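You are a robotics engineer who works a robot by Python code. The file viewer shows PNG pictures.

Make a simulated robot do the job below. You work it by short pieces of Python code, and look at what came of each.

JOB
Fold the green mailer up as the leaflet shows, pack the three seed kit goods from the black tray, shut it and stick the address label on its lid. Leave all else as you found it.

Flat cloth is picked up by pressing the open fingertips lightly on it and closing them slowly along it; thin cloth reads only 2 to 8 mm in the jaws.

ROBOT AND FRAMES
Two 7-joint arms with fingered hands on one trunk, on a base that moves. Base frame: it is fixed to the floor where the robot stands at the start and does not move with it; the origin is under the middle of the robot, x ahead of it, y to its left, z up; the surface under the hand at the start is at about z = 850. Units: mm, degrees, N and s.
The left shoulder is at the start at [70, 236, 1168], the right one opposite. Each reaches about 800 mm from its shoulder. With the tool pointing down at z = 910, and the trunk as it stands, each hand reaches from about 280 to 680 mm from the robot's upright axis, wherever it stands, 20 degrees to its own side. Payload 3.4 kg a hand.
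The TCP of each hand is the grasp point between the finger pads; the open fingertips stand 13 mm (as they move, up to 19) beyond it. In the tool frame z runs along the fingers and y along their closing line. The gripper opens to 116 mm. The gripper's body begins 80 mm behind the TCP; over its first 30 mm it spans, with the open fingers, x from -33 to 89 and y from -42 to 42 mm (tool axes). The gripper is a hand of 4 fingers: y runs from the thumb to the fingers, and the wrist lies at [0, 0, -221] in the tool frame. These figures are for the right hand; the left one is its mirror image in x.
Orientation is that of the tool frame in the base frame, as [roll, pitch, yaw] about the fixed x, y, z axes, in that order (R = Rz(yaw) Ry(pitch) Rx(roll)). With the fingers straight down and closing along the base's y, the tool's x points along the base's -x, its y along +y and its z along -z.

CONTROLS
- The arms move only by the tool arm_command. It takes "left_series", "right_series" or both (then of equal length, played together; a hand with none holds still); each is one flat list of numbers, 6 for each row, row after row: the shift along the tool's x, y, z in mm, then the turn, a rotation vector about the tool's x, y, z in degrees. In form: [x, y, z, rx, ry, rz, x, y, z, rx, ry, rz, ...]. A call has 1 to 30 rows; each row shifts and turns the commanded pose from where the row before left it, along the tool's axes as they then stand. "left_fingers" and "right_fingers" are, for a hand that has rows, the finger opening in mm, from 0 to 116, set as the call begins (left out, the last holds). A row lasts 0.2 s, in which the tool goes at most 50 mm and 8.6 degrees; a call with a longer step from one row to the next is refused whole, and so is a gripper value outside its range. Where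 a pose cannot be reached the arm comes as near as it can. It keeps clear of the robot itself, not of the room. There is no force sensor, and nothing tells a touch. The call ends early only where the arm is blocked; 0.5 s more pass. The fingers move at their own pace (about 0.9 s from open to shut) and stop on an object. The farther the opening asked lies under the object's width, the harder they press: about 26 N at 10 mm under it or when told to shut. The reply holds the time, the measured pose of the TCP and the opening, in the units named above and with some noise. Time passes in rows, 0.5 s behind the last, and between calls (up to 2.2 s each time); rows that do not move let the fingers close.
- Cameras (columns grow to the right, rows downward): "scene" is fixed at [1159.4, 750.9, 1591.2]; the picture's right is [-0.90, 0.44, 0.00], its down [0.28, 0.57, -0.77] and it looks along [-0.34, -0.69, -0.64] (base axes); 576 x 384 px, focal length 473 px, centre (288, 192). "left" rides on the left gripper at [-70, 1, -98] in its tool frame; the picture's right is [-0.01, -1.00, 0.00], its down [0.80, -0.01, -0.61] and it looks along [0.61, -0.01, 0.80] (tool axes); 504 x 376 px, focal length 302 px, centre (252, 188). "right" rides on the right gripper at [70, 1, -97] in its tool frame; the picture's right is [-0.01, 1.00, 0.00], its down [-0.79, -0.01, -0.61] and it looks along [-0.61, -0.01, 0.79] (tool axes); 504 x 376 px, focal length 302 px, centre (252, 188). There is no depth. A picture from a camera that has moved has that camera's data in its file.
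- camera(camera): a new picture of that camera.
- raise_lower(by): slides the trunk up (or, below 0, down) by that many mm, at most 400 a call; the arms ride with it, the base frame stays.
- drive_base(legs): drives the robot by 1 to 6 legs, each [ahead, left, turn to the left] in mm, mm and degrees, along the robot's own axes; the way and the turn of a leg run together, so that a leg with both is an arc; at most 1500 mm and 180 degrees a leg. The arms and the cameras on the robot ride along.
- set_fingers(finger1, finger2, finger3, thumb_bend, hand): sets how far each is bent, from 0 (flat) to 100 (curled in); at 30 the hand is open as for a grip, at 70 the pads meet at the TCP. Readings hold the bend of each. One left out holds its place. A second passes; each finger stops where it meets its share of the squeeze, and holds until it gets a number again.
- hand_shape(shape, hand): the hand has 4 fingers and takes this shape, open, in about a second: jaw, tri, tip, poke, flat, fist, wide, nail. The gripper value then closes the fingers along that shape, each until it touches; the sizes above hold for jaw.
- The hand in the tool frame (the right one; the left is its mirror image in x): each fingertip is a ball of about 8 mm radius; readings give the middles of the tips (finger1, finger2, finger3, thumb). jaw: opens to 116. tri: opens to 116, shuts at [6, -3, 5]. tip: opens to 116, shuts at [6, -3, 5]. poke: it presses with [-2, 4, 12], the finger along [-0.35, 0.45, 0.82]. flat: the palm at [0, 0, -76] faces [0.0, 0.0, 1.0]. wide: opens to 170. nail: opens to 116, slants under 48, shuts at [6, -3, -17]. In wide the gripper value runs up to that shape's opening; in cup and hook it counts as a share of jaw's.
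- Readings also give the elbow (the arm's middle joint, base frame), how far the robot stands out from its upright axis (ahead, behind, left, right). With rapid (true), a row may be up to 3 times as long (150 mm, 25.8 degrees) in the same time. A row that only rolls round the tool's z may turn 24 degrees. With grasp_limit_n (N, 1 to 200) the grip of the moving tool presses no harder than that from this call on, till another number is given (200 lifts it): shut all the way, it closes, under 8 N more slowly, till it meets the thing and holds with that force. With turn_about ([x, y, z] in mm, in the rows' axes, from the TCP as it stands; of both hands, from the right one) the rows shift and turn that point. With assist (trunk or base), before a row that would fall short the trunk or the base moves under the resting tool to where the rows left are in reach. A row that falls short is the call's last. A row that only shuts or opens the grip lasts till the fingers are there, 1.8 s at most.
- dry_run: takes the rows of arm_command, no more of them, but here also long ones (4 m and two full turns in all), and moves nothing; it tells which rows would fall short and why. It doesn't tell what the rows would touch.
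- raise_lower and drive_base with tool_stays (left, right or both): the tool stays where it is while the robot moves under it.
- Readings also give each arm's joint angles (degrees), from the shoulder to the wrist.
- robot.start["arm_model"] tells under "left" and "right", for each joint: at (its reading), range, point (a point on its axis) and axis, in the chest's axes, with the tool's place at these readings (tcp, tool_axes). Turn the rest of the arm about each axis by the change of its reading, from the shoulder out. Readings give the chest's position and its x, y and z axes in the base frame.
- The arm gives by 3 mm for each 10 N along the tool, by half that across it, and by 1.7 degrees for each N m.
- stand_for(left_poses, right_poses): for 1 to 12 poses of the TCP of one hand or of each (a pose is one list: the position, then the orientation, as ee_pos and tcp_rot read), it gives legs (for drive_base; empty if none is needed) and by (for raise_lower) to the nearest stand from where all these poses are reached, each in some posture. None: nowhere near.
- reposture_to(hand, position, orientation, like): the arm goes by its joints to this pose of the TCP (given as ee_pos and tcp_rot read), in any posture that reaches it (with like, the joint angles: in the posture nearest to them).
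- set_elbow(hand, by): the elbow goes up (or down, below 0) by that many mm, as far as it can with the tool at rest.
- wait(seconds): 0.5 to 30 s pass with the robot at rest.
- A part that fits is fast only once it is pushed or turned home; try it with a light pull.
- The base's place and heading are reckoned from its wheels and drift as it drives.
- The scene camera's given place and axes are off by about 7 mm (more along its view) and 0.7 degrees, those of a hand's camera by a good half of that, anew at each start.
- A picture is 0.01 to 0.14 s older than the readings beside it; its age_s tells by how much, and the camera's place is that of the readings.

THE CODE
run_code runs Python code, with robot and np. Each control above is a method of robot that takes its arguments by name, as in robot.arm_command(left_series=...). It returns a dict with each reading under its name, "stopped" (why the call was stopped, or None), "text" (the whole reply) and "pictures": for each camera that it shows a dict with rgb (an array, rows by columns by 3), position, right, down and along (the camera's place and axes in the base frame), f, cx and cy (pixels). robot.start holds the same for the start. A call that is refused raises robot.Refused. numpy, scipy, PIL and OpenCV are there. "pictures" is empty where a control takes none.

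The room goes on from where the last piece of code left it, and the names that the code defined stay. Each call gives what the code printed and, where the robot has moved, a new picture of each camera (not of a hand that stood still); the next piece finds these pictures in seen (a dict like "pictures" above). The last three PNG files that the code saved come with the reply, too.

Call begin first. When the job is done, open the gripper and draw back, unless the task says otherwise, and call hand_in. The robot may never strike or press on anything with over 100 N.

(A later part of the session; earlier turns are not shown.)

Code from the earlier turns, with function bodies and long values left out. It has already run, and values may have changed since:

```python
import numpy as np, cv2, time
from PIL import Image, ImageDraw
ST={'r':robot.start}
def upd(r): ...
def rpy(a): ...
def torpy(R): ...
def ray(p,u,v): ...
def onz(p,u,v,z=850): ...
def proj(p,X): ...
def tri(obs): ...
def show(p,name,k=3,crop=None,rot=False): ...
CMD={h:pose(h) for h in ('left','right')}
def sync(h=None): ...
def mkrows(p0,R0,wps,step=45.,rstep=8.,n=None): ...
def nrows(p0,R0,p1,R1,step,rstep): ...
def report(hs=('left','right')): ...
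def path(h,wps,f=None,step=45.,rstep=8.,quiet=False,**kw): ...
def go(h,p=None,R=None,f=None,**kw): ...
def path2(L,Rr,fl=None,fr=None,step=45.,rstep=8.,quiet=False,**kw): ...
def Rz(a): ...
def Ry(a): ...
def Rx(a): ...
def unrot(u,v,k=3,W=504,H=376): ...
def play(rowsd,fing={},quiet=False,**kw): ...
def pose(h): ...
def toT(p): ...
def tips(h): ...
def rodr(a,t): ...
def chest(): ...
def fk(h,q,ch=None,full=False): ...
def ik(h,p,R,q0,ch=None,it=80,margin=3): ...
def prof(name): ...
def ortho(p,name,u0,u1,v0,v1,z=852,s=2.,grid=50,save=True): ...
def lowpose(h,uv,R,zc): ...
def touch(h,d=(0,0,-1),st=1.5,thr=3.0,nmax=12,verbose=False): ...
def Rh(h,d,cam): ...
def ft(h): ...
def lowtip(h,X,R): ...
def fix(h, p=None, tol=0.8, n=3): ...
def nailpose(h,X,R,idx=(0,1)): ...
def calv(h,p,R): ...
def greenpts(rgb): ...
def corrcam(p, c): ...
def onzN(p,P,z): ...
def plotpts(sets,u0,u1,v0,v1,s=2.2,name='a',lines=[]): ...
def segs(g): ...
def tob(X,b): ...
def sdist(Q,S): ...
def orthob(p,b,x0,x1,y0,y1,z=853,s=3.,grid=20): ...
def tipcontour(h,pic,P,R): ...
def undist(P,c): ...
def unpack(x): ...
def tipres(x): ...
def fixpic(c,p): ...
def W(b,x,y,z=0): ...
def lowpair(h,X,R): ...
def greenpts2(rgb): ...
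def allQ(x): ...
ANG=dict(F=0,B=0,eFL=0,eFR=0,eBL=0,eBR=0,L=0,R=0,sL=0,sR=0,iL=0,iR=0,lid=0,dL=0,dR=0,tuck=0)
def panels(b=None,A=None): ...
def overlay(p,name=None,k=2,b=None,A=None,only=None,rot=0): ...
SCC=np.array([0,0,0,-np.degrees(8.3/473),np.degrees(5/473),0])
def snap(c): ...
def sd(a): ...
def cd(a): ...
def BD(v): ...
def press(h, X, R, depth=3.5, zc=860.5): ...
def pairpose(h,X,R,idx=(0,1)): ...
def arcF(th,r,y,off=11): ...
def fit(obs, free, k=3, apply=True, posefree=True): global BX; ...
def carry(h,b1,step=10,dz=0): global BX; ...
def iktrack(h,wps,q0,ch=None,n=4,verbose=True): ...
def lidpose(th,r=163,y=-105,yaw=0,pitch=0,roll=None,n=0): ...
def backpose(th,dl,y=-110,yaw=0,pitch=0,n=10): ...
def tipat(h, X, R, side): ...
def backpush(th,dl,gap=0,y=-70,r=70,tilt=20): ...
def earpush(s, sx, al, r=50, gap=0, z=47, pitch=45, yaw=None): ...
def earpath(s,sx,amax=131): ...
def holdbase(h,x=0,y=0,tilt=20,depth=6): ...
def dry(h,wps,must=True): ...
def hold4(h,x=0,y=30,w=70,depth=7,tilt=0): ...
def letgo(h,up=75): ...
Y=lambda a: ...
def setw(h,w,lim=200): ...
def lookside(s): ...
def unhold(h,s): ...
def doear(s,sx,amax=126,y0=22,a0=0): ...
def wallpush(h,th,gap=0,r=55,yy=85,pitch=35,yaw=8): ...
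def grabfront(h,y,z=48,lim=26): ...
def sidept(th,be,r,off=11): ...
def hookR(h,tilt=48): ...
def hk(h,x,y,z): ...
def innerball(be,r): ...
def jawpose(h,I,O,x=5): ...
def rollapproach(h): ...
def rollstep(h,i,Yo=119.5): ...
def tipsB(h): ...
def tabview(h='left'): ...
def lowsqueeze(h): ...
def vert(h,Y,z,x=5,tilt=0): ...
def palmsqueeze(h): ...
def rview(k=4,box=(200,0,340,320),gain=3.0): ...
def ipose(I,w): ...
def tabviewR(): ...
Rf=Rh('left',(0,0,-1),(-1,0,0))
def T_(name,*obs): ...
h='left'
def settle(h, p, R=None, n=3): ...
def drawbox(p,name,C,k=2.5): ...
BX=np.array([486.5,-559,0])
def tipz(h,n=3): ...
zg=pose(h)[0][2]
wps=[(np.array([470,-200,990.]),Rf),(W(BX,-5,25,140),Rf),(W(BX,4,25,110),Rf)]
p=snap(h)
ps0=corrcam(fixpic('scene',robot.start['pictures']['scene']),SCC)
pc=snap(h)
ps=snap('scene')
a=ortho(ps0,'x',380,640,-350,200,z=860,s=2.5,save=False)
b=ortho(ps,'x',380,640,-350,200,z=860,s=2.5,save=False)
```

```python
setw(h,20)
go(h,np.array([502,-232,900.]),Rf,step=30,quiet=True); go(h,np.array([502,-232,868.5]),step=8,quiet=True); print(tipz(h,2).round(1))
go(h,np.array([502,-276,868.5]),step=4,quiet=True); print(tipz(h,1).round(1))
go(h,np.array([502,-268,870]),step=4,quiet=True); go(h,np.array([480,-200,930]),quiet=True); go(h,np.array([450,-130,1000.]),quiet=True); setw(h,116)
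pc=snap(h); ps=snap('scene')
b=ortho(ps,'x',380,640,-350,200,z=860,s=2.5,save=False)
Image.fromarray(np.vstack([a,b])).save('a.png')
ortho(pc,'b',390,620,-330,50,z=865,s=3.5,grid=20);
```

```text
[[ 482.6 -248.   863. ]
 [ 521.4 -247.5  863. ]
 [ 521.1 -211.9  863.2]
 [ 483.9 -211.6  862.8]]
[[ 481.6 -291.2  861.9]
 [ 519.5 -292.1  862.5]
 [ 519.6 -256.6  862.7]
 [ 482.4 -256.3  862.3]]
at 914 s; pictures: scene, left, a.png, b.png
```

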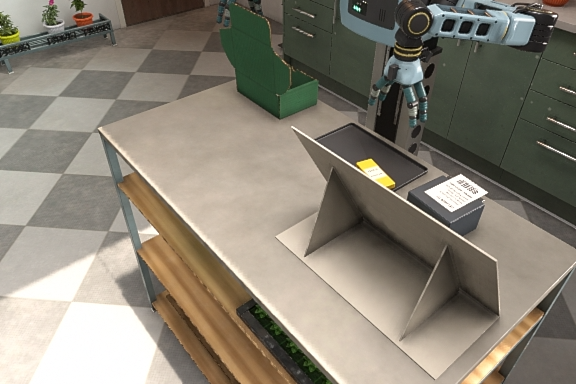

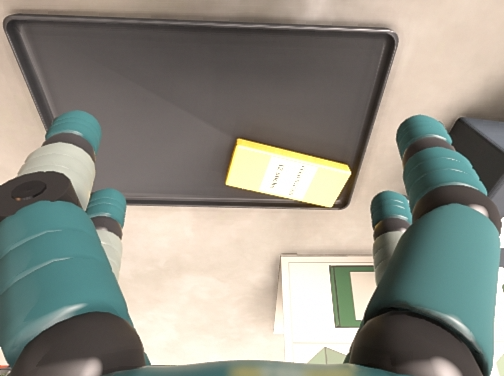

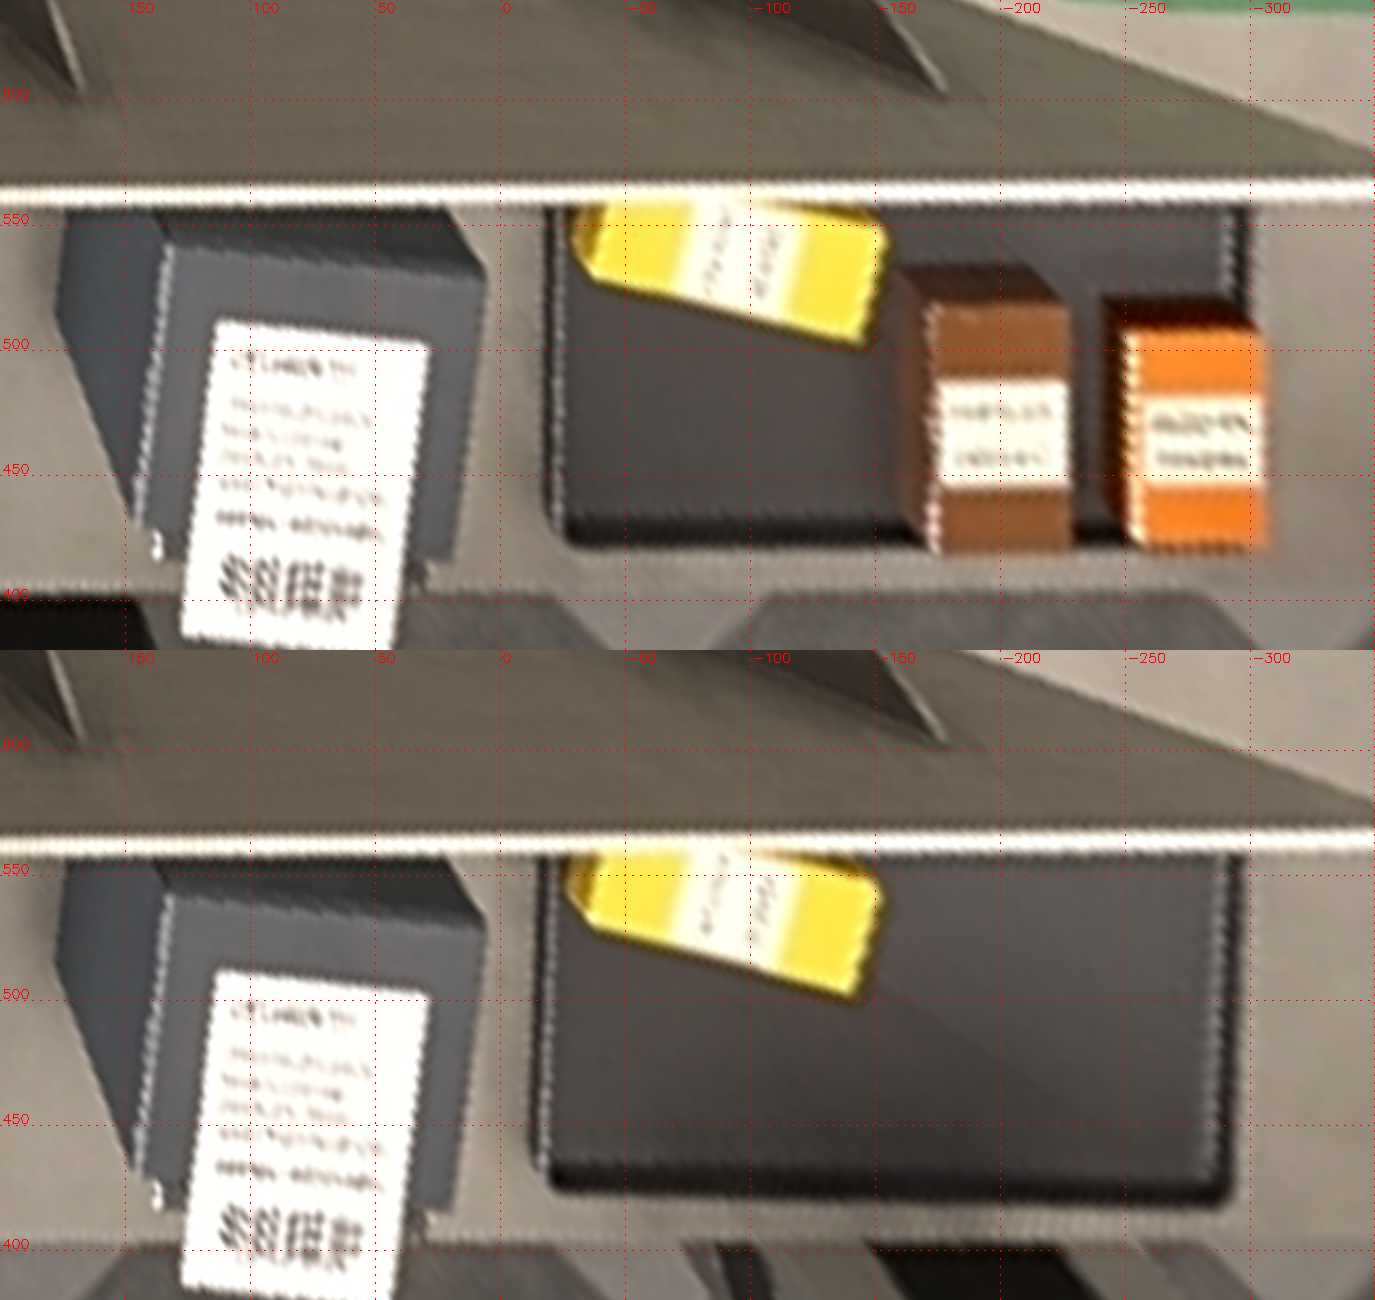

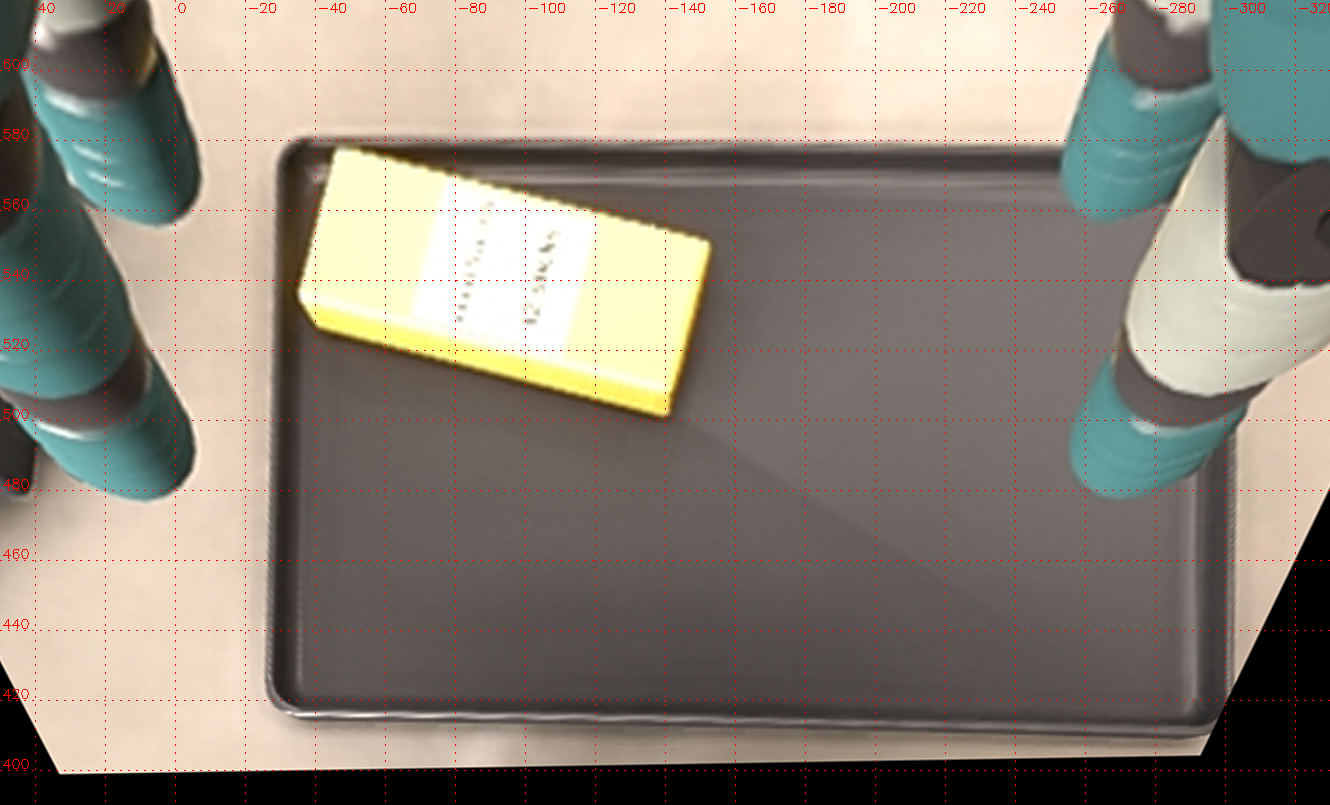

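```python
sa=np.array([0.247,0.969,0]); sn=np.array([0.969,-0.247,0]); sc=np.array([543.4,-94,0.])
STK=[(508.5,-142,865),(536,-35,865),(578,-46,865),(551,-153,865)]
Rs=Rh(h,(0,0,-1),sa); setw(h,53)
p0=sc-32*sa-1*sn+[0,0,868]
wps=[(p0+[-20,0,80],Rs),(p0+[0,0,18],Rs)]; dry(h,wps); path(h,wps,step=25,quiet=True); t=tipz(h); print(t.round(1),t.mean(0)-p0)
drawbox(snap(h),'a',[STK,[(582,-200,861),(583.5,-40,861)]])
```

```text
[[ 505.2  -95.8  880.8]
 [ 495.6 -133.3  881.2]
 [ 562.7 -149.9  881.6]
 [ 572.8 -113.7  881. ]] [-0.4  1.6 13.2]
at 922 s; pictures: scene, left, a.png
```

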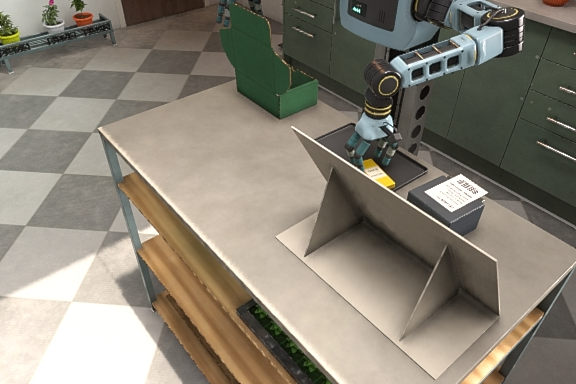

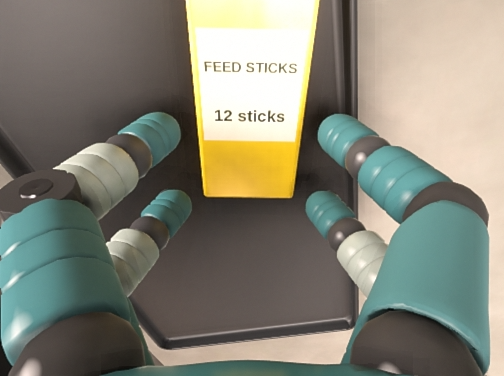

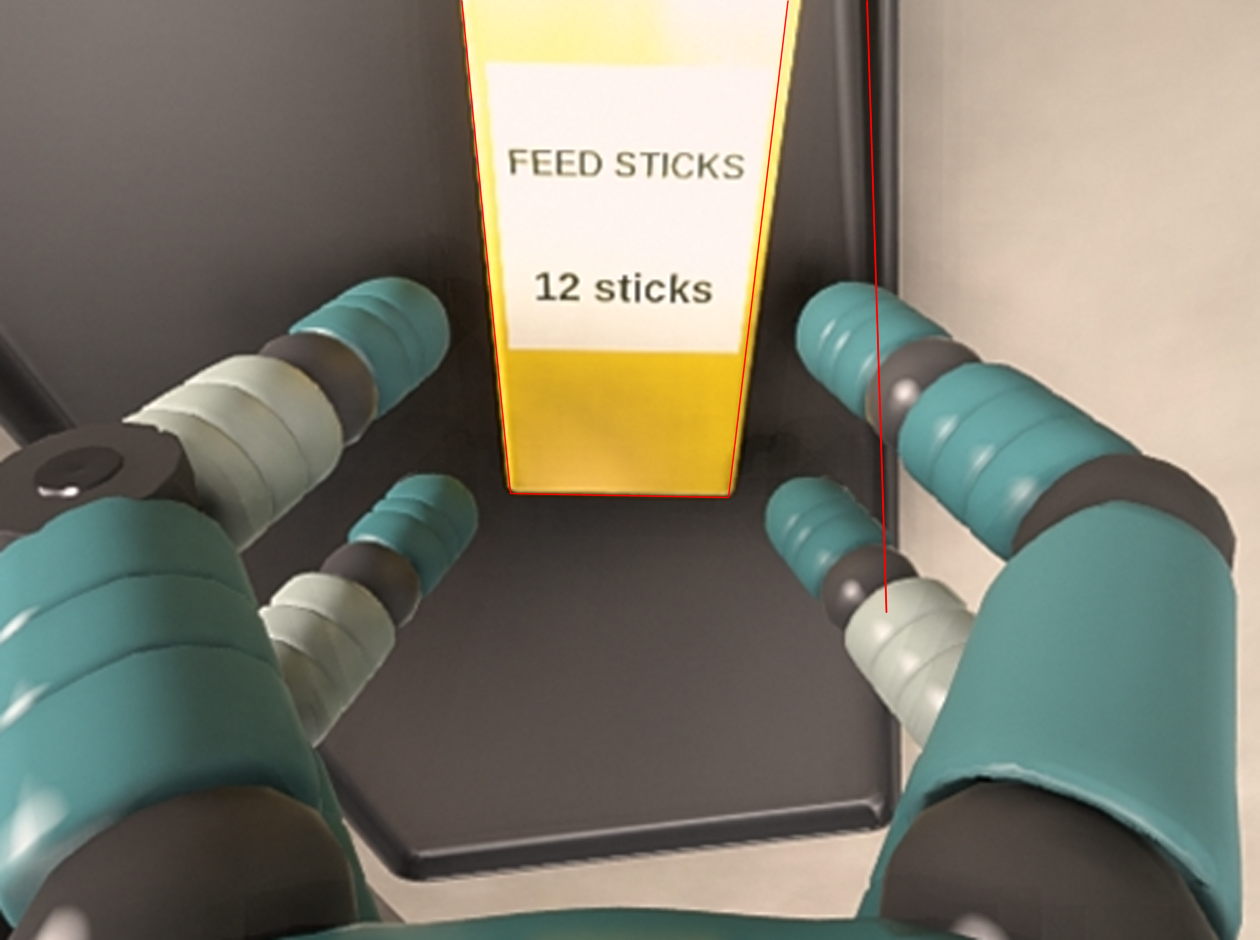

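```python
go(h,p0+[0,0,-0.3],step=4,quiet=True); t=tipz(h,2); print(t.round(1))
go(h,f=32,grasp_limit_n=10,quiet=True); upd(robot.wait(seconds=0.8)); print(ST['r']['left_gripper_width'])
sh=np.array([-35,-30,0.]); go(h,p0+sh+[0,0,0.5],step=4,quiet=True)
show(snap(h),'a',2)
setw(h,55); go(h,p0+sh+32*sa+[0,0,-0.5],step=6,quiet=True); t=tipz(h,2); print(t.round(1))
drawbox(snap(h),'b',[np.array(STK)+sh,[(582,-200,861),(583.5,-40,861)]])
```

```text
[[ 506.3  -95.6  862.4]
 [ 496.6 -133.   862.8]
 [ 563.8 -149.6  863.2]
 [ 573.9 -113.4  862.6]]
39.0
[[ 478.7  -93.8  862.8]
 [ 468.8 -130.5  862.4]
 [ 537.3 -147.5  863.9]
 [ 547.7 -111.9  862.8]]
at 932 s; pictures: scene, left, a.png, b.png
```

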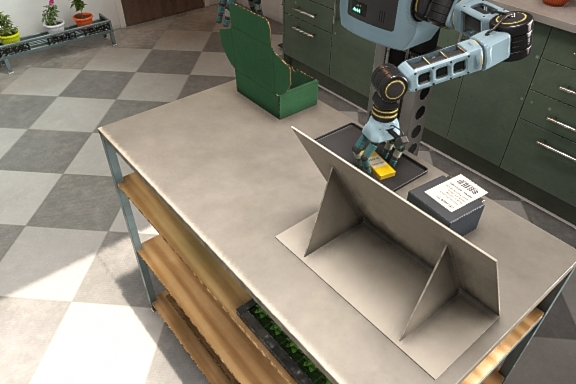

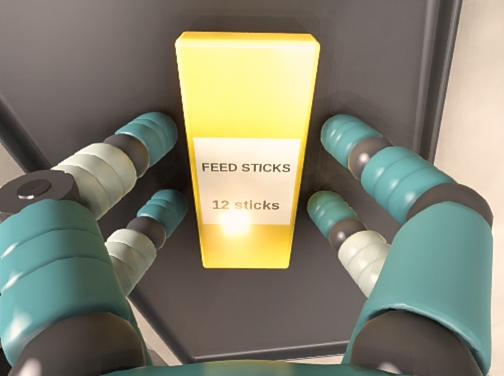

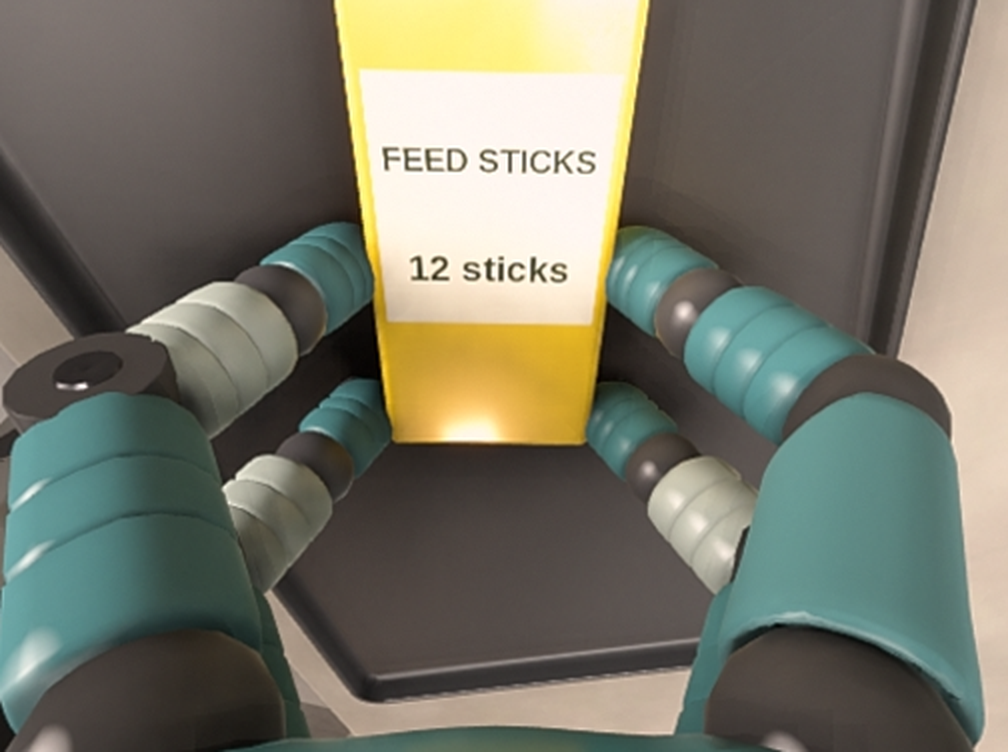

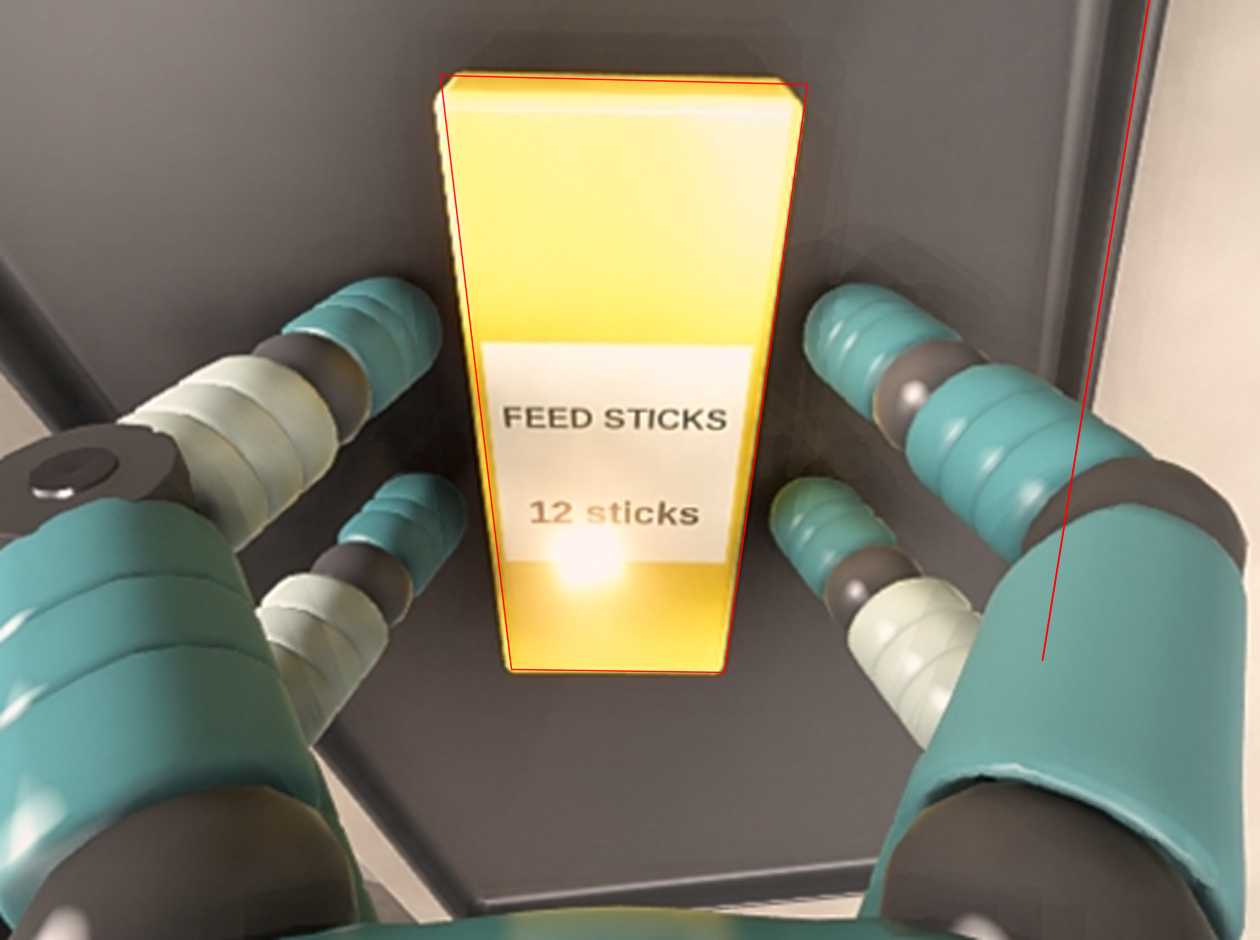

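```python
go(h,f=30,grasp_limit_n=12,quiet=True); upd(robot.wait(seconds=0.8)); print(ST['r']['left_gripper_width']); zg=pose(h)[0][2]; print(zg)
go(h,CMD[h][0]+[0,0,35],step=8,quiet=True); print(ST['r']['left_gripper_width'])
wps=[(np.array([490,-160,990.]),Rs),(np.array([470,-330,995.]),Rf),(W(BX,-5,22,140),Rf),(W(BX,5,22,110),Rf)]; dry(h,wps); path(h,wps,step=25,rstep=6,quiet=True)
go(h,W(BX,5,22,50),step=12); upd(robot.wait(seconds=0.5)); print(ST['r']['left_gripper_width'])
show(snap(h),'a',2); show(snap('right'),'b',3,(130,130,380,376))
```

```text
40.6
867.4999999999999
40.6
 left: p=[ 492.4 -534.3  898.3] err=[ 0.9  2.7 -1.7] rerr=[ 0.1 -0.  -0.1] w=40.6 q=[ 109.3    4.3 -114.9   85.5  -67.7   69.5  162.4]
40.6
at 946 s; pictures: scene, left, a.png, b.png
```

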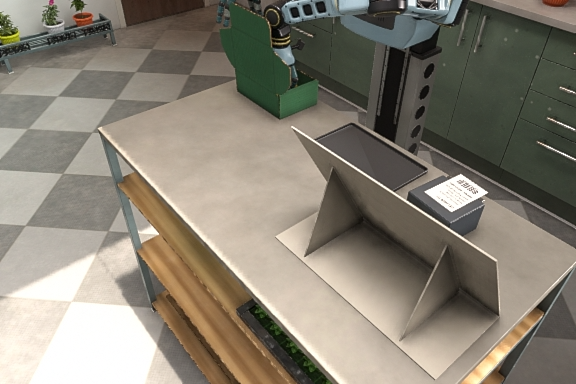

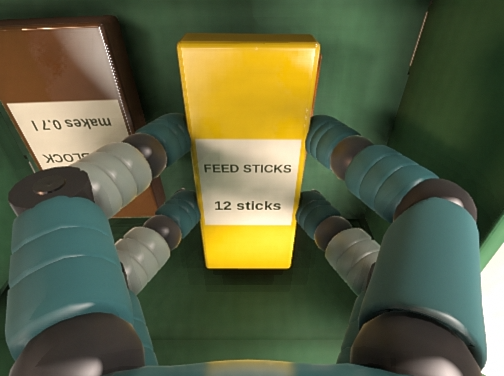

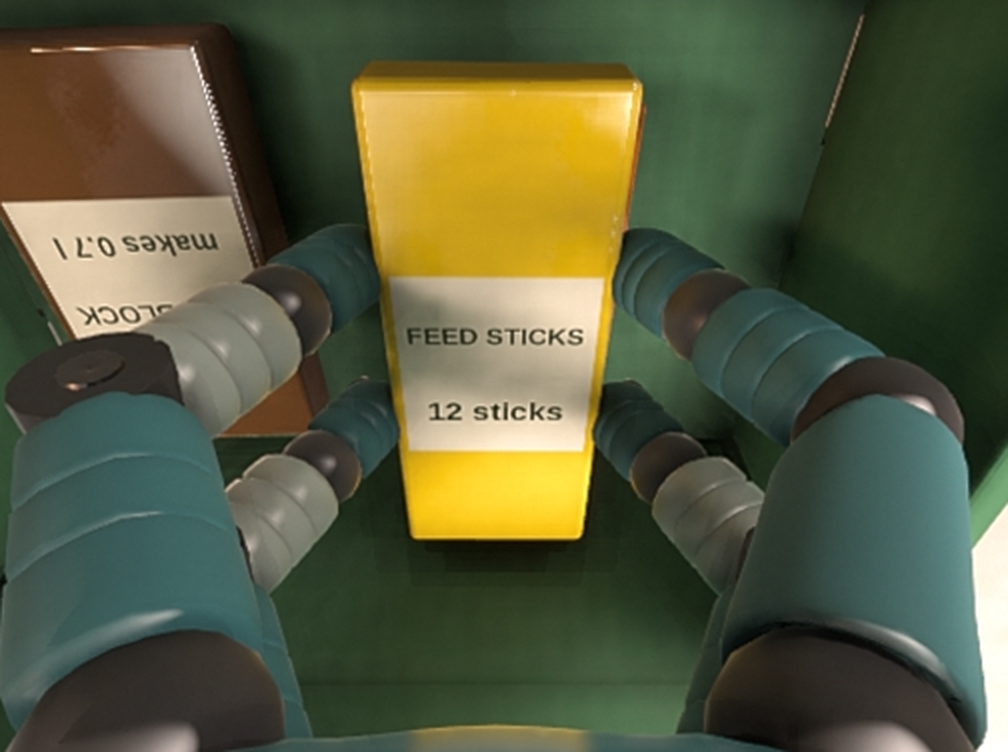

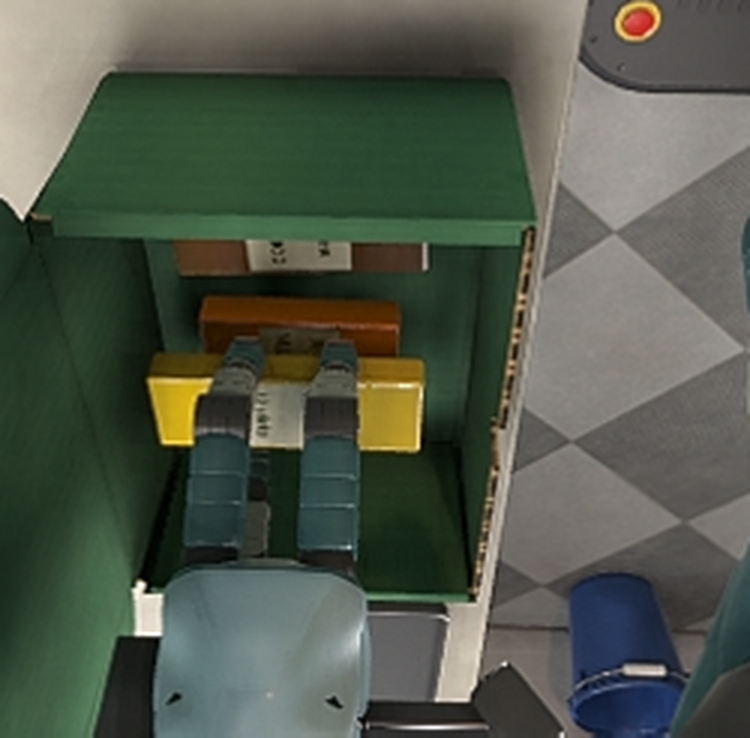

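```python
go(h,W(BX,2,23,36),step=3); upd(robot.wait(seconds=0.5)); print(pose(h)[0]-CMD[h][0])
setw(h,53); go(h,W(BX,2,23,65),step=8,quiet=True); go(h,W(BX,-25,5,150),step=25,quiet=True); setw(h,116)
p=snap(h); overlay(p,'b',2.5,only=['base','F','B','sL','sR','lid'])
```

```text
left: p=[ 489.6 -534.3  884.8] err=[ 1.1  1.7 -1.2] rerr=[ 0.1 -0.  -0.1] w=40.6 q=[ 108.4    4.3 -115.9   86.1  -68.7   68.1  163. ]
[ 1.2  1.5 -1.4]
at 952 s; pictures: scene, left, b.png
```

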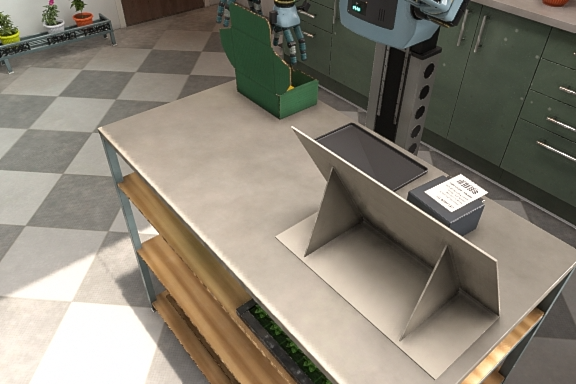

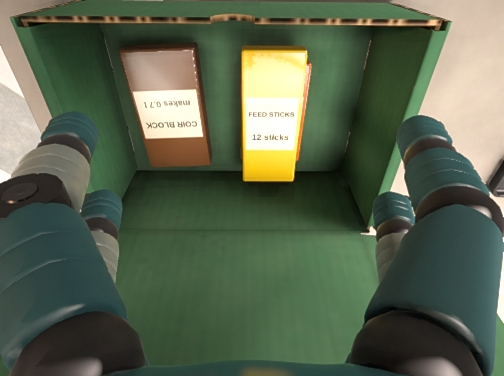

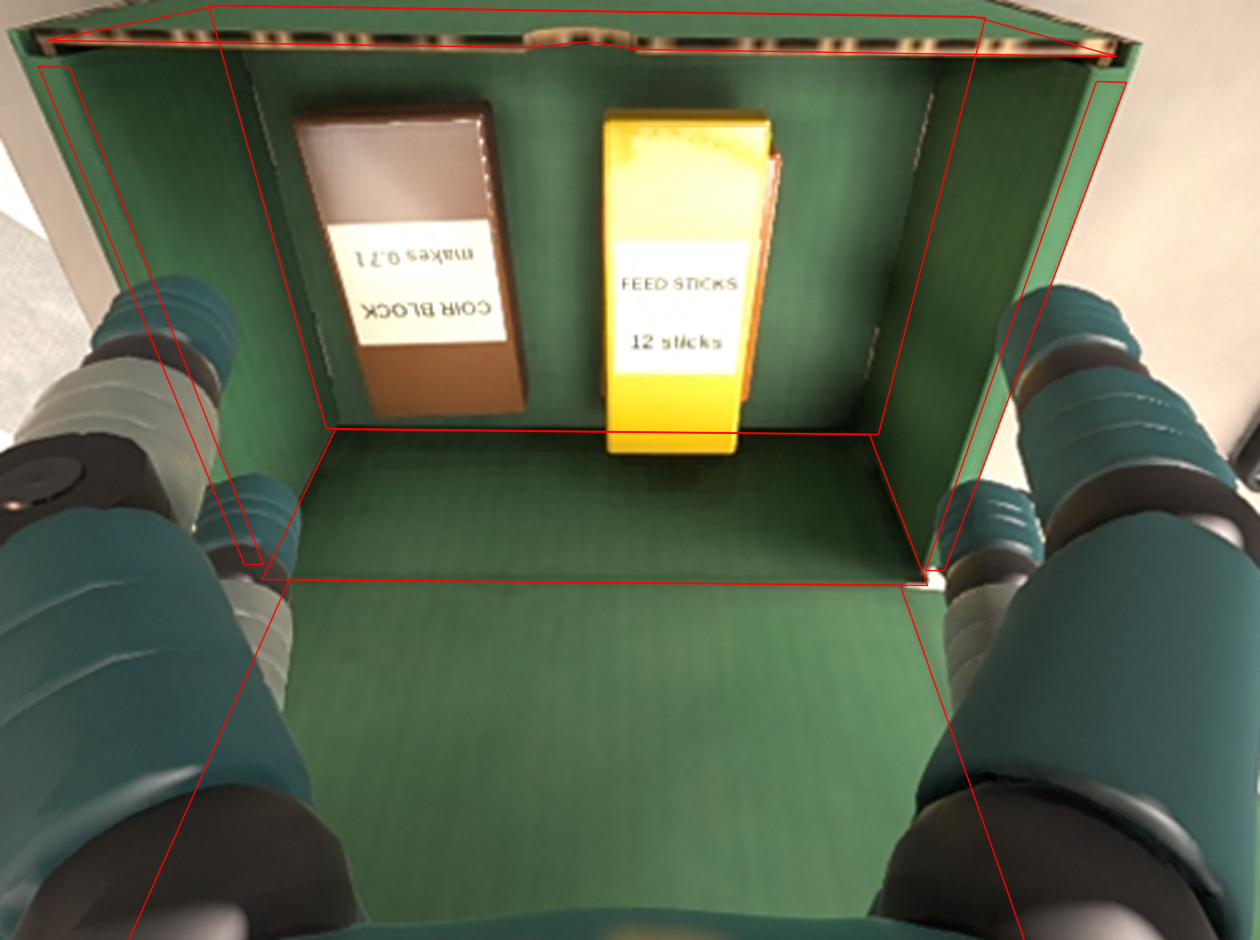

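```python
go('left',W(BX,-60,120,170),Rh('left',(0,0,-1),(-0.5,1,0)),quiet=True)
r=upd(robot.drive_base(legs=[[-50,-55,0]])); sync(); print(r['stopped'],ST['r']['robot x, y, heading'],pose('left')[0],pose('right')[0],chest())
def lidframe(phi=None,B=None):
    # hinge point and the lid's axes in the box frame; phi: lid above the horizontal, seen from the front
    B=ANG['B'] if B is None else B
    phi=180-B-ANG['lid'] if phi is None else phi
    H=np.array([71.5+77.5*cd(B),0,2+77.5*sd(B)])
    return H,np.array([-cd(phi),0,sd(phi)]),np.array([-sd(phi),0,-cd(phi)])
def tuckside(g,y=-72,t=43,phi=None):
    H,es,ed=lidframe(phi); et=es*cd(g)+ed*sd(g)
    R=Rh('right',BD((0,1,0)),BD(et)); X=H+139*es+t*et+[0,y,0]
    return W(BX,*X)-5*R[:,2],R
P=tuckside(0); print(P[0])
pre=(P[0]+BD((0,-150,0)),P[1])
wps=[(np.array([480,-850,1110.]),Rh('right',(0.3,0.6,-0.6),(0,-0.5,1))),pre]
dry('right',wps+[P,tuckside(50),tuckside(105)],must=False)
```

```text
None [116.8, -541.1, 13.1] [ 376.9 -490.3 1018.5] [ 413.5 -823.4 1037.4] (array([  -1.4, -553.2, 1134.2]), array([[ 1., -0.,  0.],
       [ 0.,  1., -0.],
       [-0.,  0.,  1.]]))
[ 573.8 -636.  1111. ]
right hand would fall short: row 4, 5 (row 4: joint 7 at its end (1 is at the shoulder); short by 16.0 mm and 22.0 degrees; another posture of the arm reaches the last pose; with assist the robot looks for a place from which the rows are in reach)
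at 956 s; pictures: scene, right, left
```

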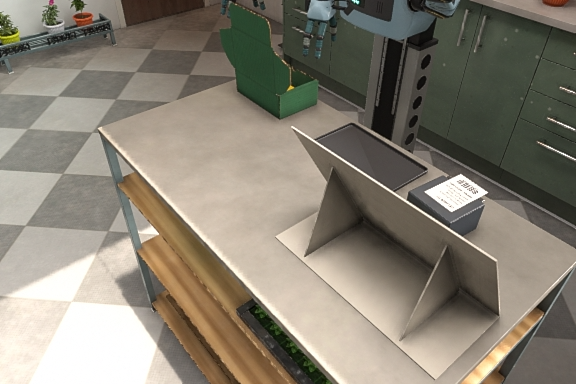

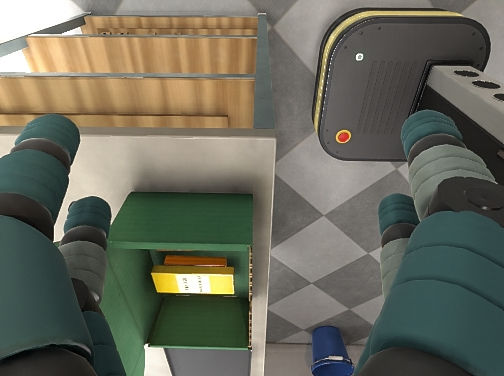

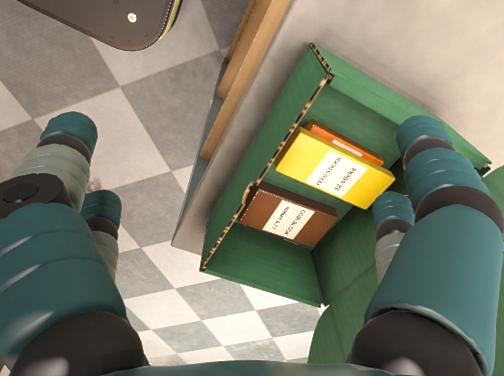

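```python
def tuckside(g,y=-70,t=43,phi=None,be=25,lag=0):
    H,es,ed=lidframe(phi); et=es*cd(g)+ed*sd(g); et2=es*cd(g+lag)+ed*sd(g+lag)
    R=Rh('right',BD(np.array([0,cd(be),0])-et2*sd(be)),BD(-et2)); X=H+139*es+t*et+[0,y,0]
    return W(BX,*X)-5*R[:,2],R
P=tuckside(0); pre=(P[0]-130*P[1][:,2],P[1]); print(pre[0])
R1=Rh('right',(0,0.1,-1),(1,0,0))
wps=[(np.array([450,-840,1090.]),R1),(np.array([520,-830,1150.]),Rh('right',(0,0.6,-0.8),(1,-0.5,-0.4))),pre]
dry('right',wps+[P,tuckside(50),tuckside(105)],must=False)
```

```text
[ 577.3 -751.4 1168. ]
at 956 s; pictures: scene
```

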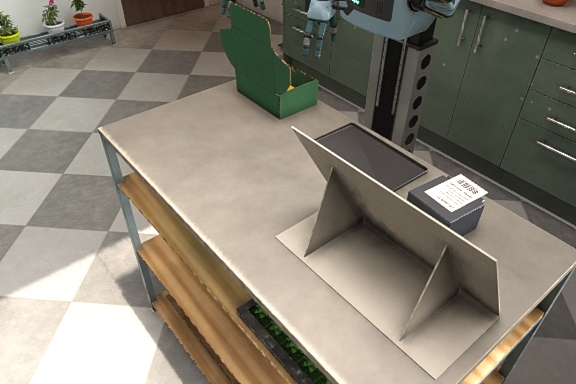

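```python
setw('right',60); path('right',wps); upd(robot.wait(seconds=0.5))
ANG.update(B=86.5,lid=0,tuck=0,dL=0,dR=0)
pr=snap('right'); overlay(pr,'a',2.5,only=['lid','tuck','dL','dR','B'])
pl=snap('left'); overlay(pl,'b',2.5,only=['base','F','B','sL','sR','lid','dL','dR'])
```

```text
right: p=[ 579.8 -751.4 1169. ] err=[ 2.5 -0.   1. ] rerr=[ 0.   0.2 -0. ] w=59.3 q=[ 96.1  39.3 -70.2  44.2 -38.3  96.7  22.5]
at 965 s; pictures: scene, right, a.png, b.png
```

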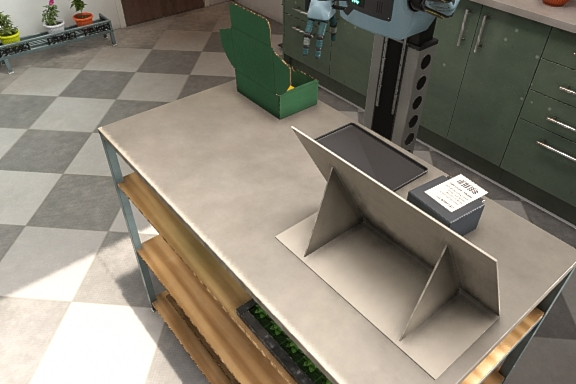

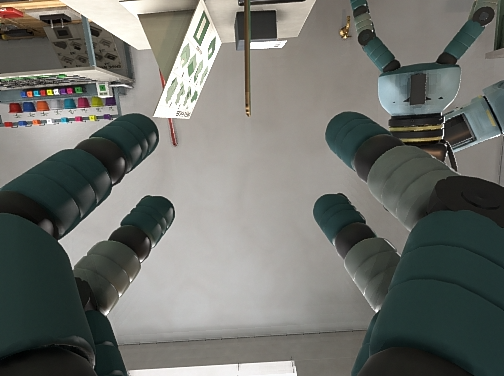

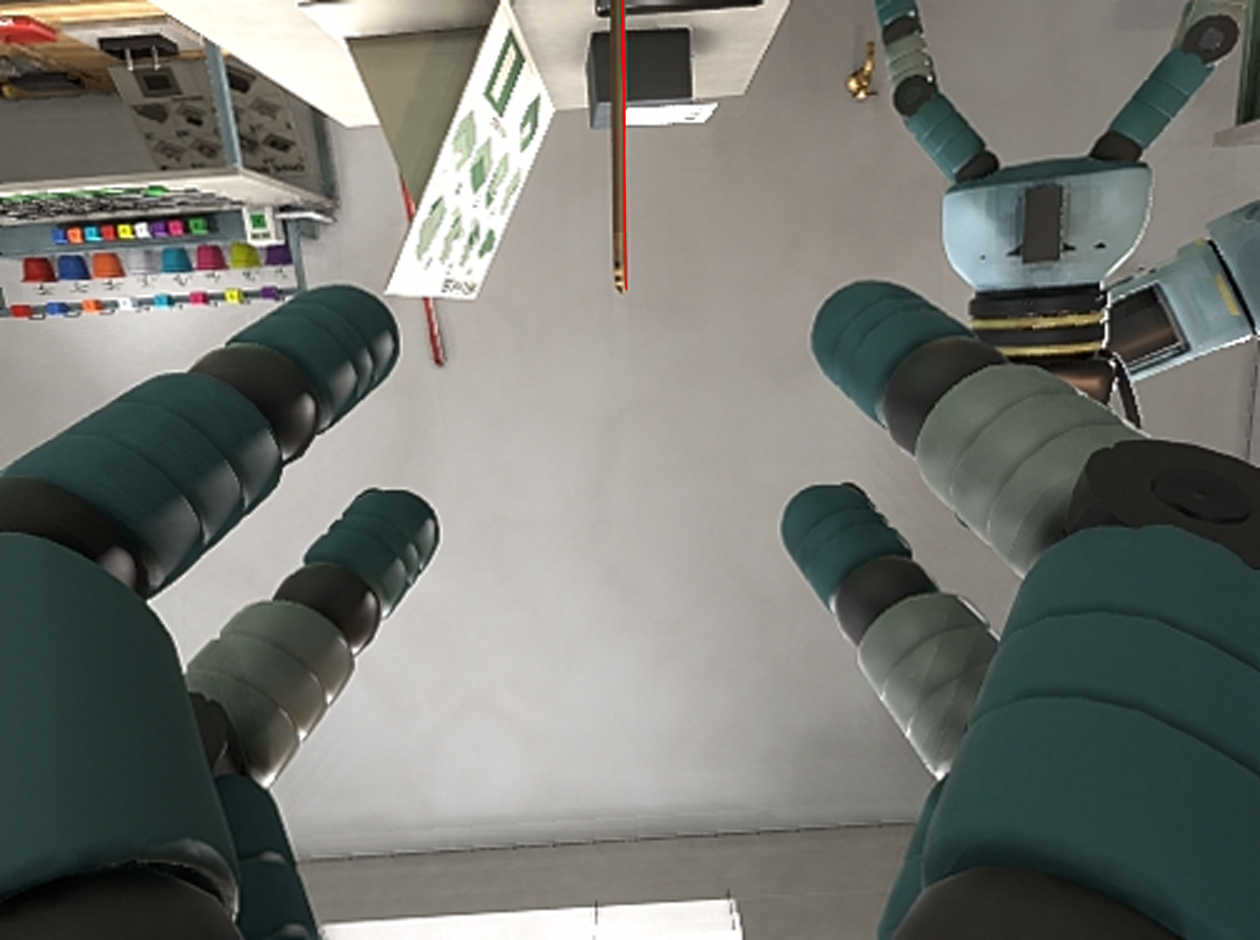

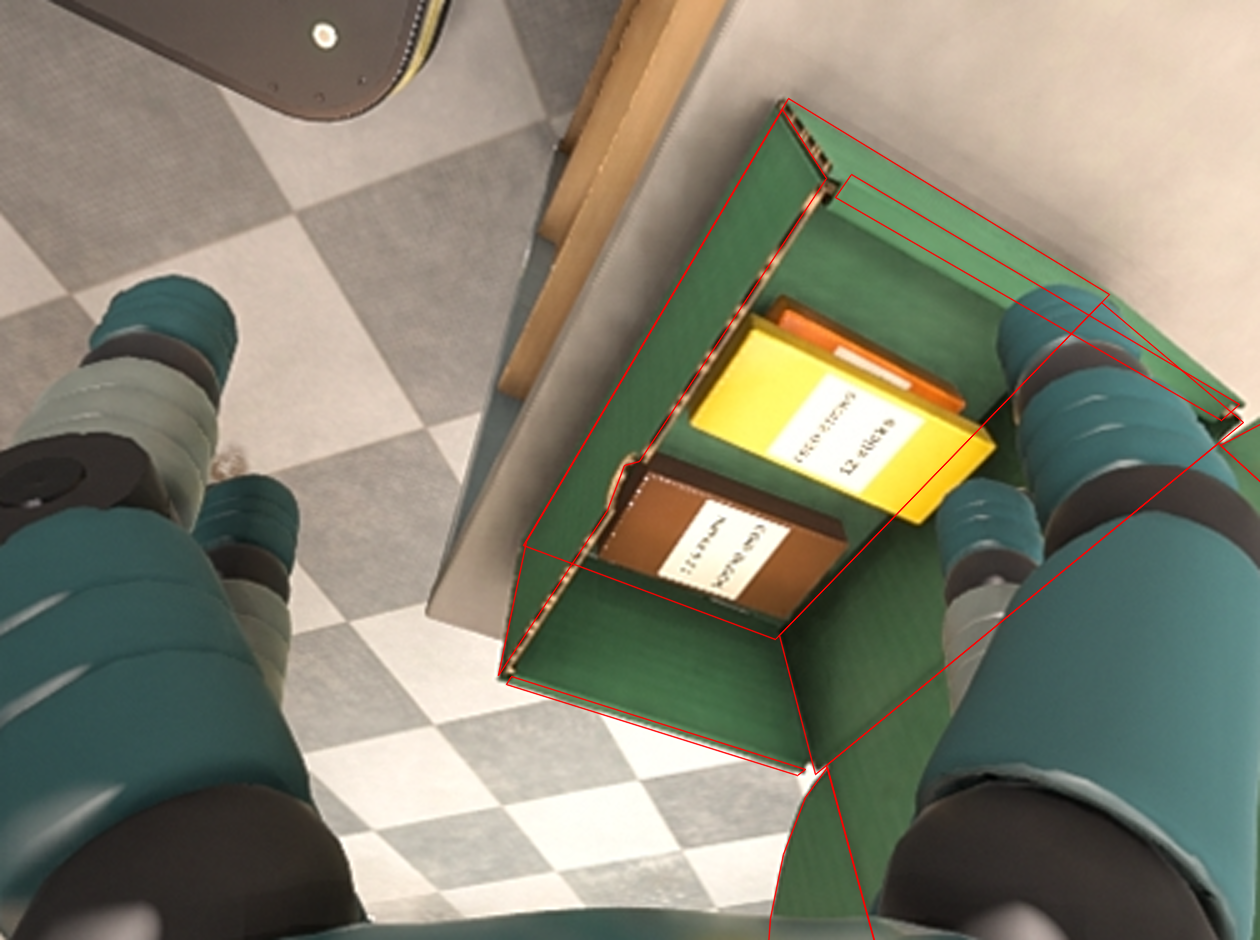

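```python
Robs=Rh('left',BD((0,-0.45,-0.89)),BD((0,1,0)))
wps=[(W(BX,-90,200,200),CMD['left'][1]),(W(BX,10,260,215),Robs)]; dry('left',wps); path('left',wps,quiet=True); setw('left',116)
setw('right',36)
P=tuckside(0); go('right',P[0]+BD((1,0,0)),P[1],step=15); print(tipsB('right'))
go('right',f=0,grasp_limit_n=26,quiet=True); upd(robot.wait(seconds=0.8)); print(ST['r']['right_gripper_width']); print(tipsB('right'))
pl=snap('left'); overlay(pl,'a',2.5,only=['base','F','B','lid','dL','dR','tuck'])
```

```text
right: p=[ 576.  -632.8 1112.8] err=[ 1.   0.8 -0.3] rerr=[-0.1  0.1  0.2] w=35.0 q=[ 89.8  38.3 -74.5  64.5 -37.8  75.2  27. ]
[[ 62.7 -77.4 245.1]
 [ 64.8 -61.2 278.8]
 [116.5 -61.1 276.7]
 [114.5 -77.  241.7]]
0.0
[[ 81.1 -78.3 244. ]
 [ 83.3 -62.2 278. ]
 [ 95.2 -61.5 277.5]
 [ 93.9 -77.9 243.2]]
at 975 s; pictures: scene, right, left, a.png
```

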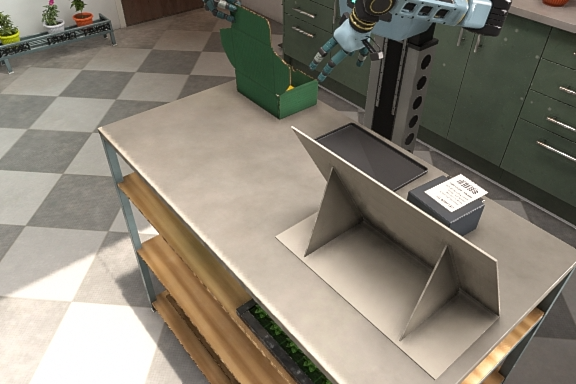

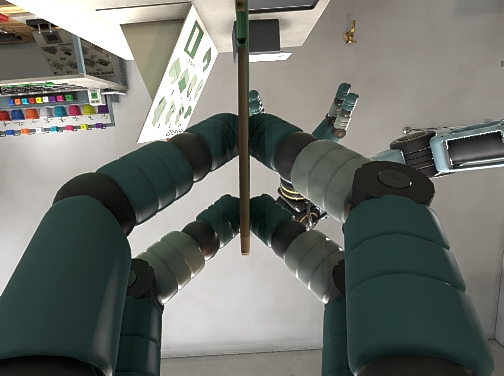

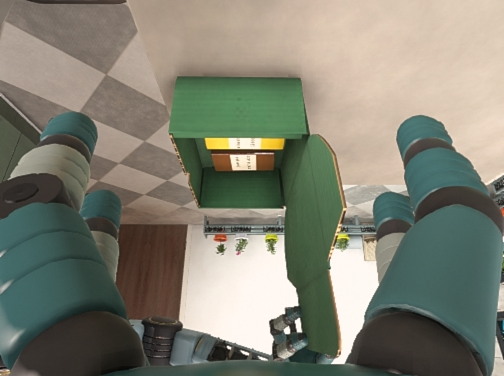

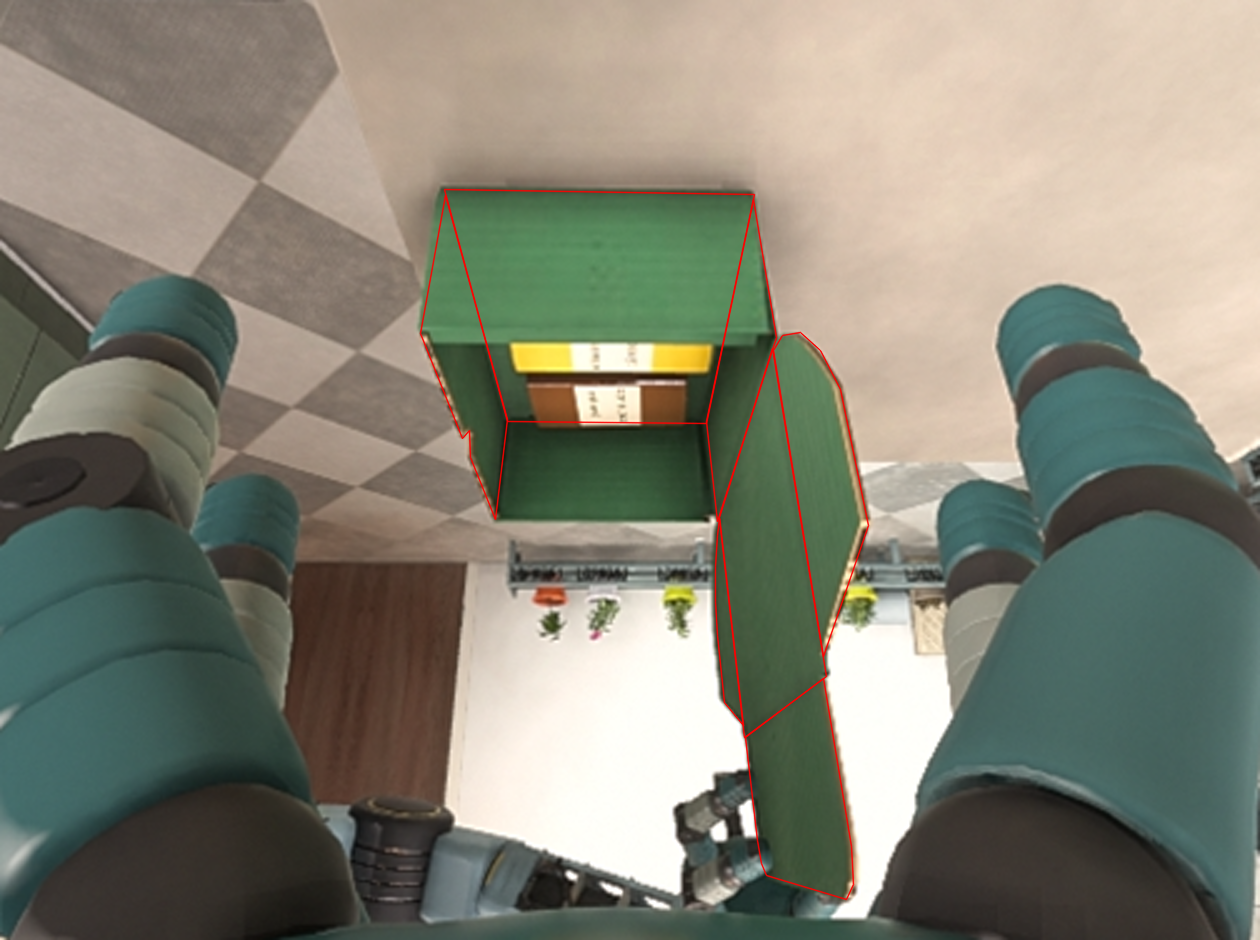

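```python
path('right',[tuckside(g,lag=min(4,g/5)) for g in range(10,51,10)],step=6,rstep=4); upd(robot.wait(seconds=0.5))
ANG['tuck']=50
pl=snap('left'); overlay(pl,'a',2.5,only=['base','F','B','lid','dL','dR','tuck'])
```

```text
right: p=[ 538.3 -632.9 1099.8] err=[-0.1  0.6  0.8] rerr=[0.1 0.5 0.2] w=0.0 q=[ 73.2  59.7 -64.7 103.7 -49.4  39.8 -10. ]
at 979 s; pictures: scene, right, a.png
```

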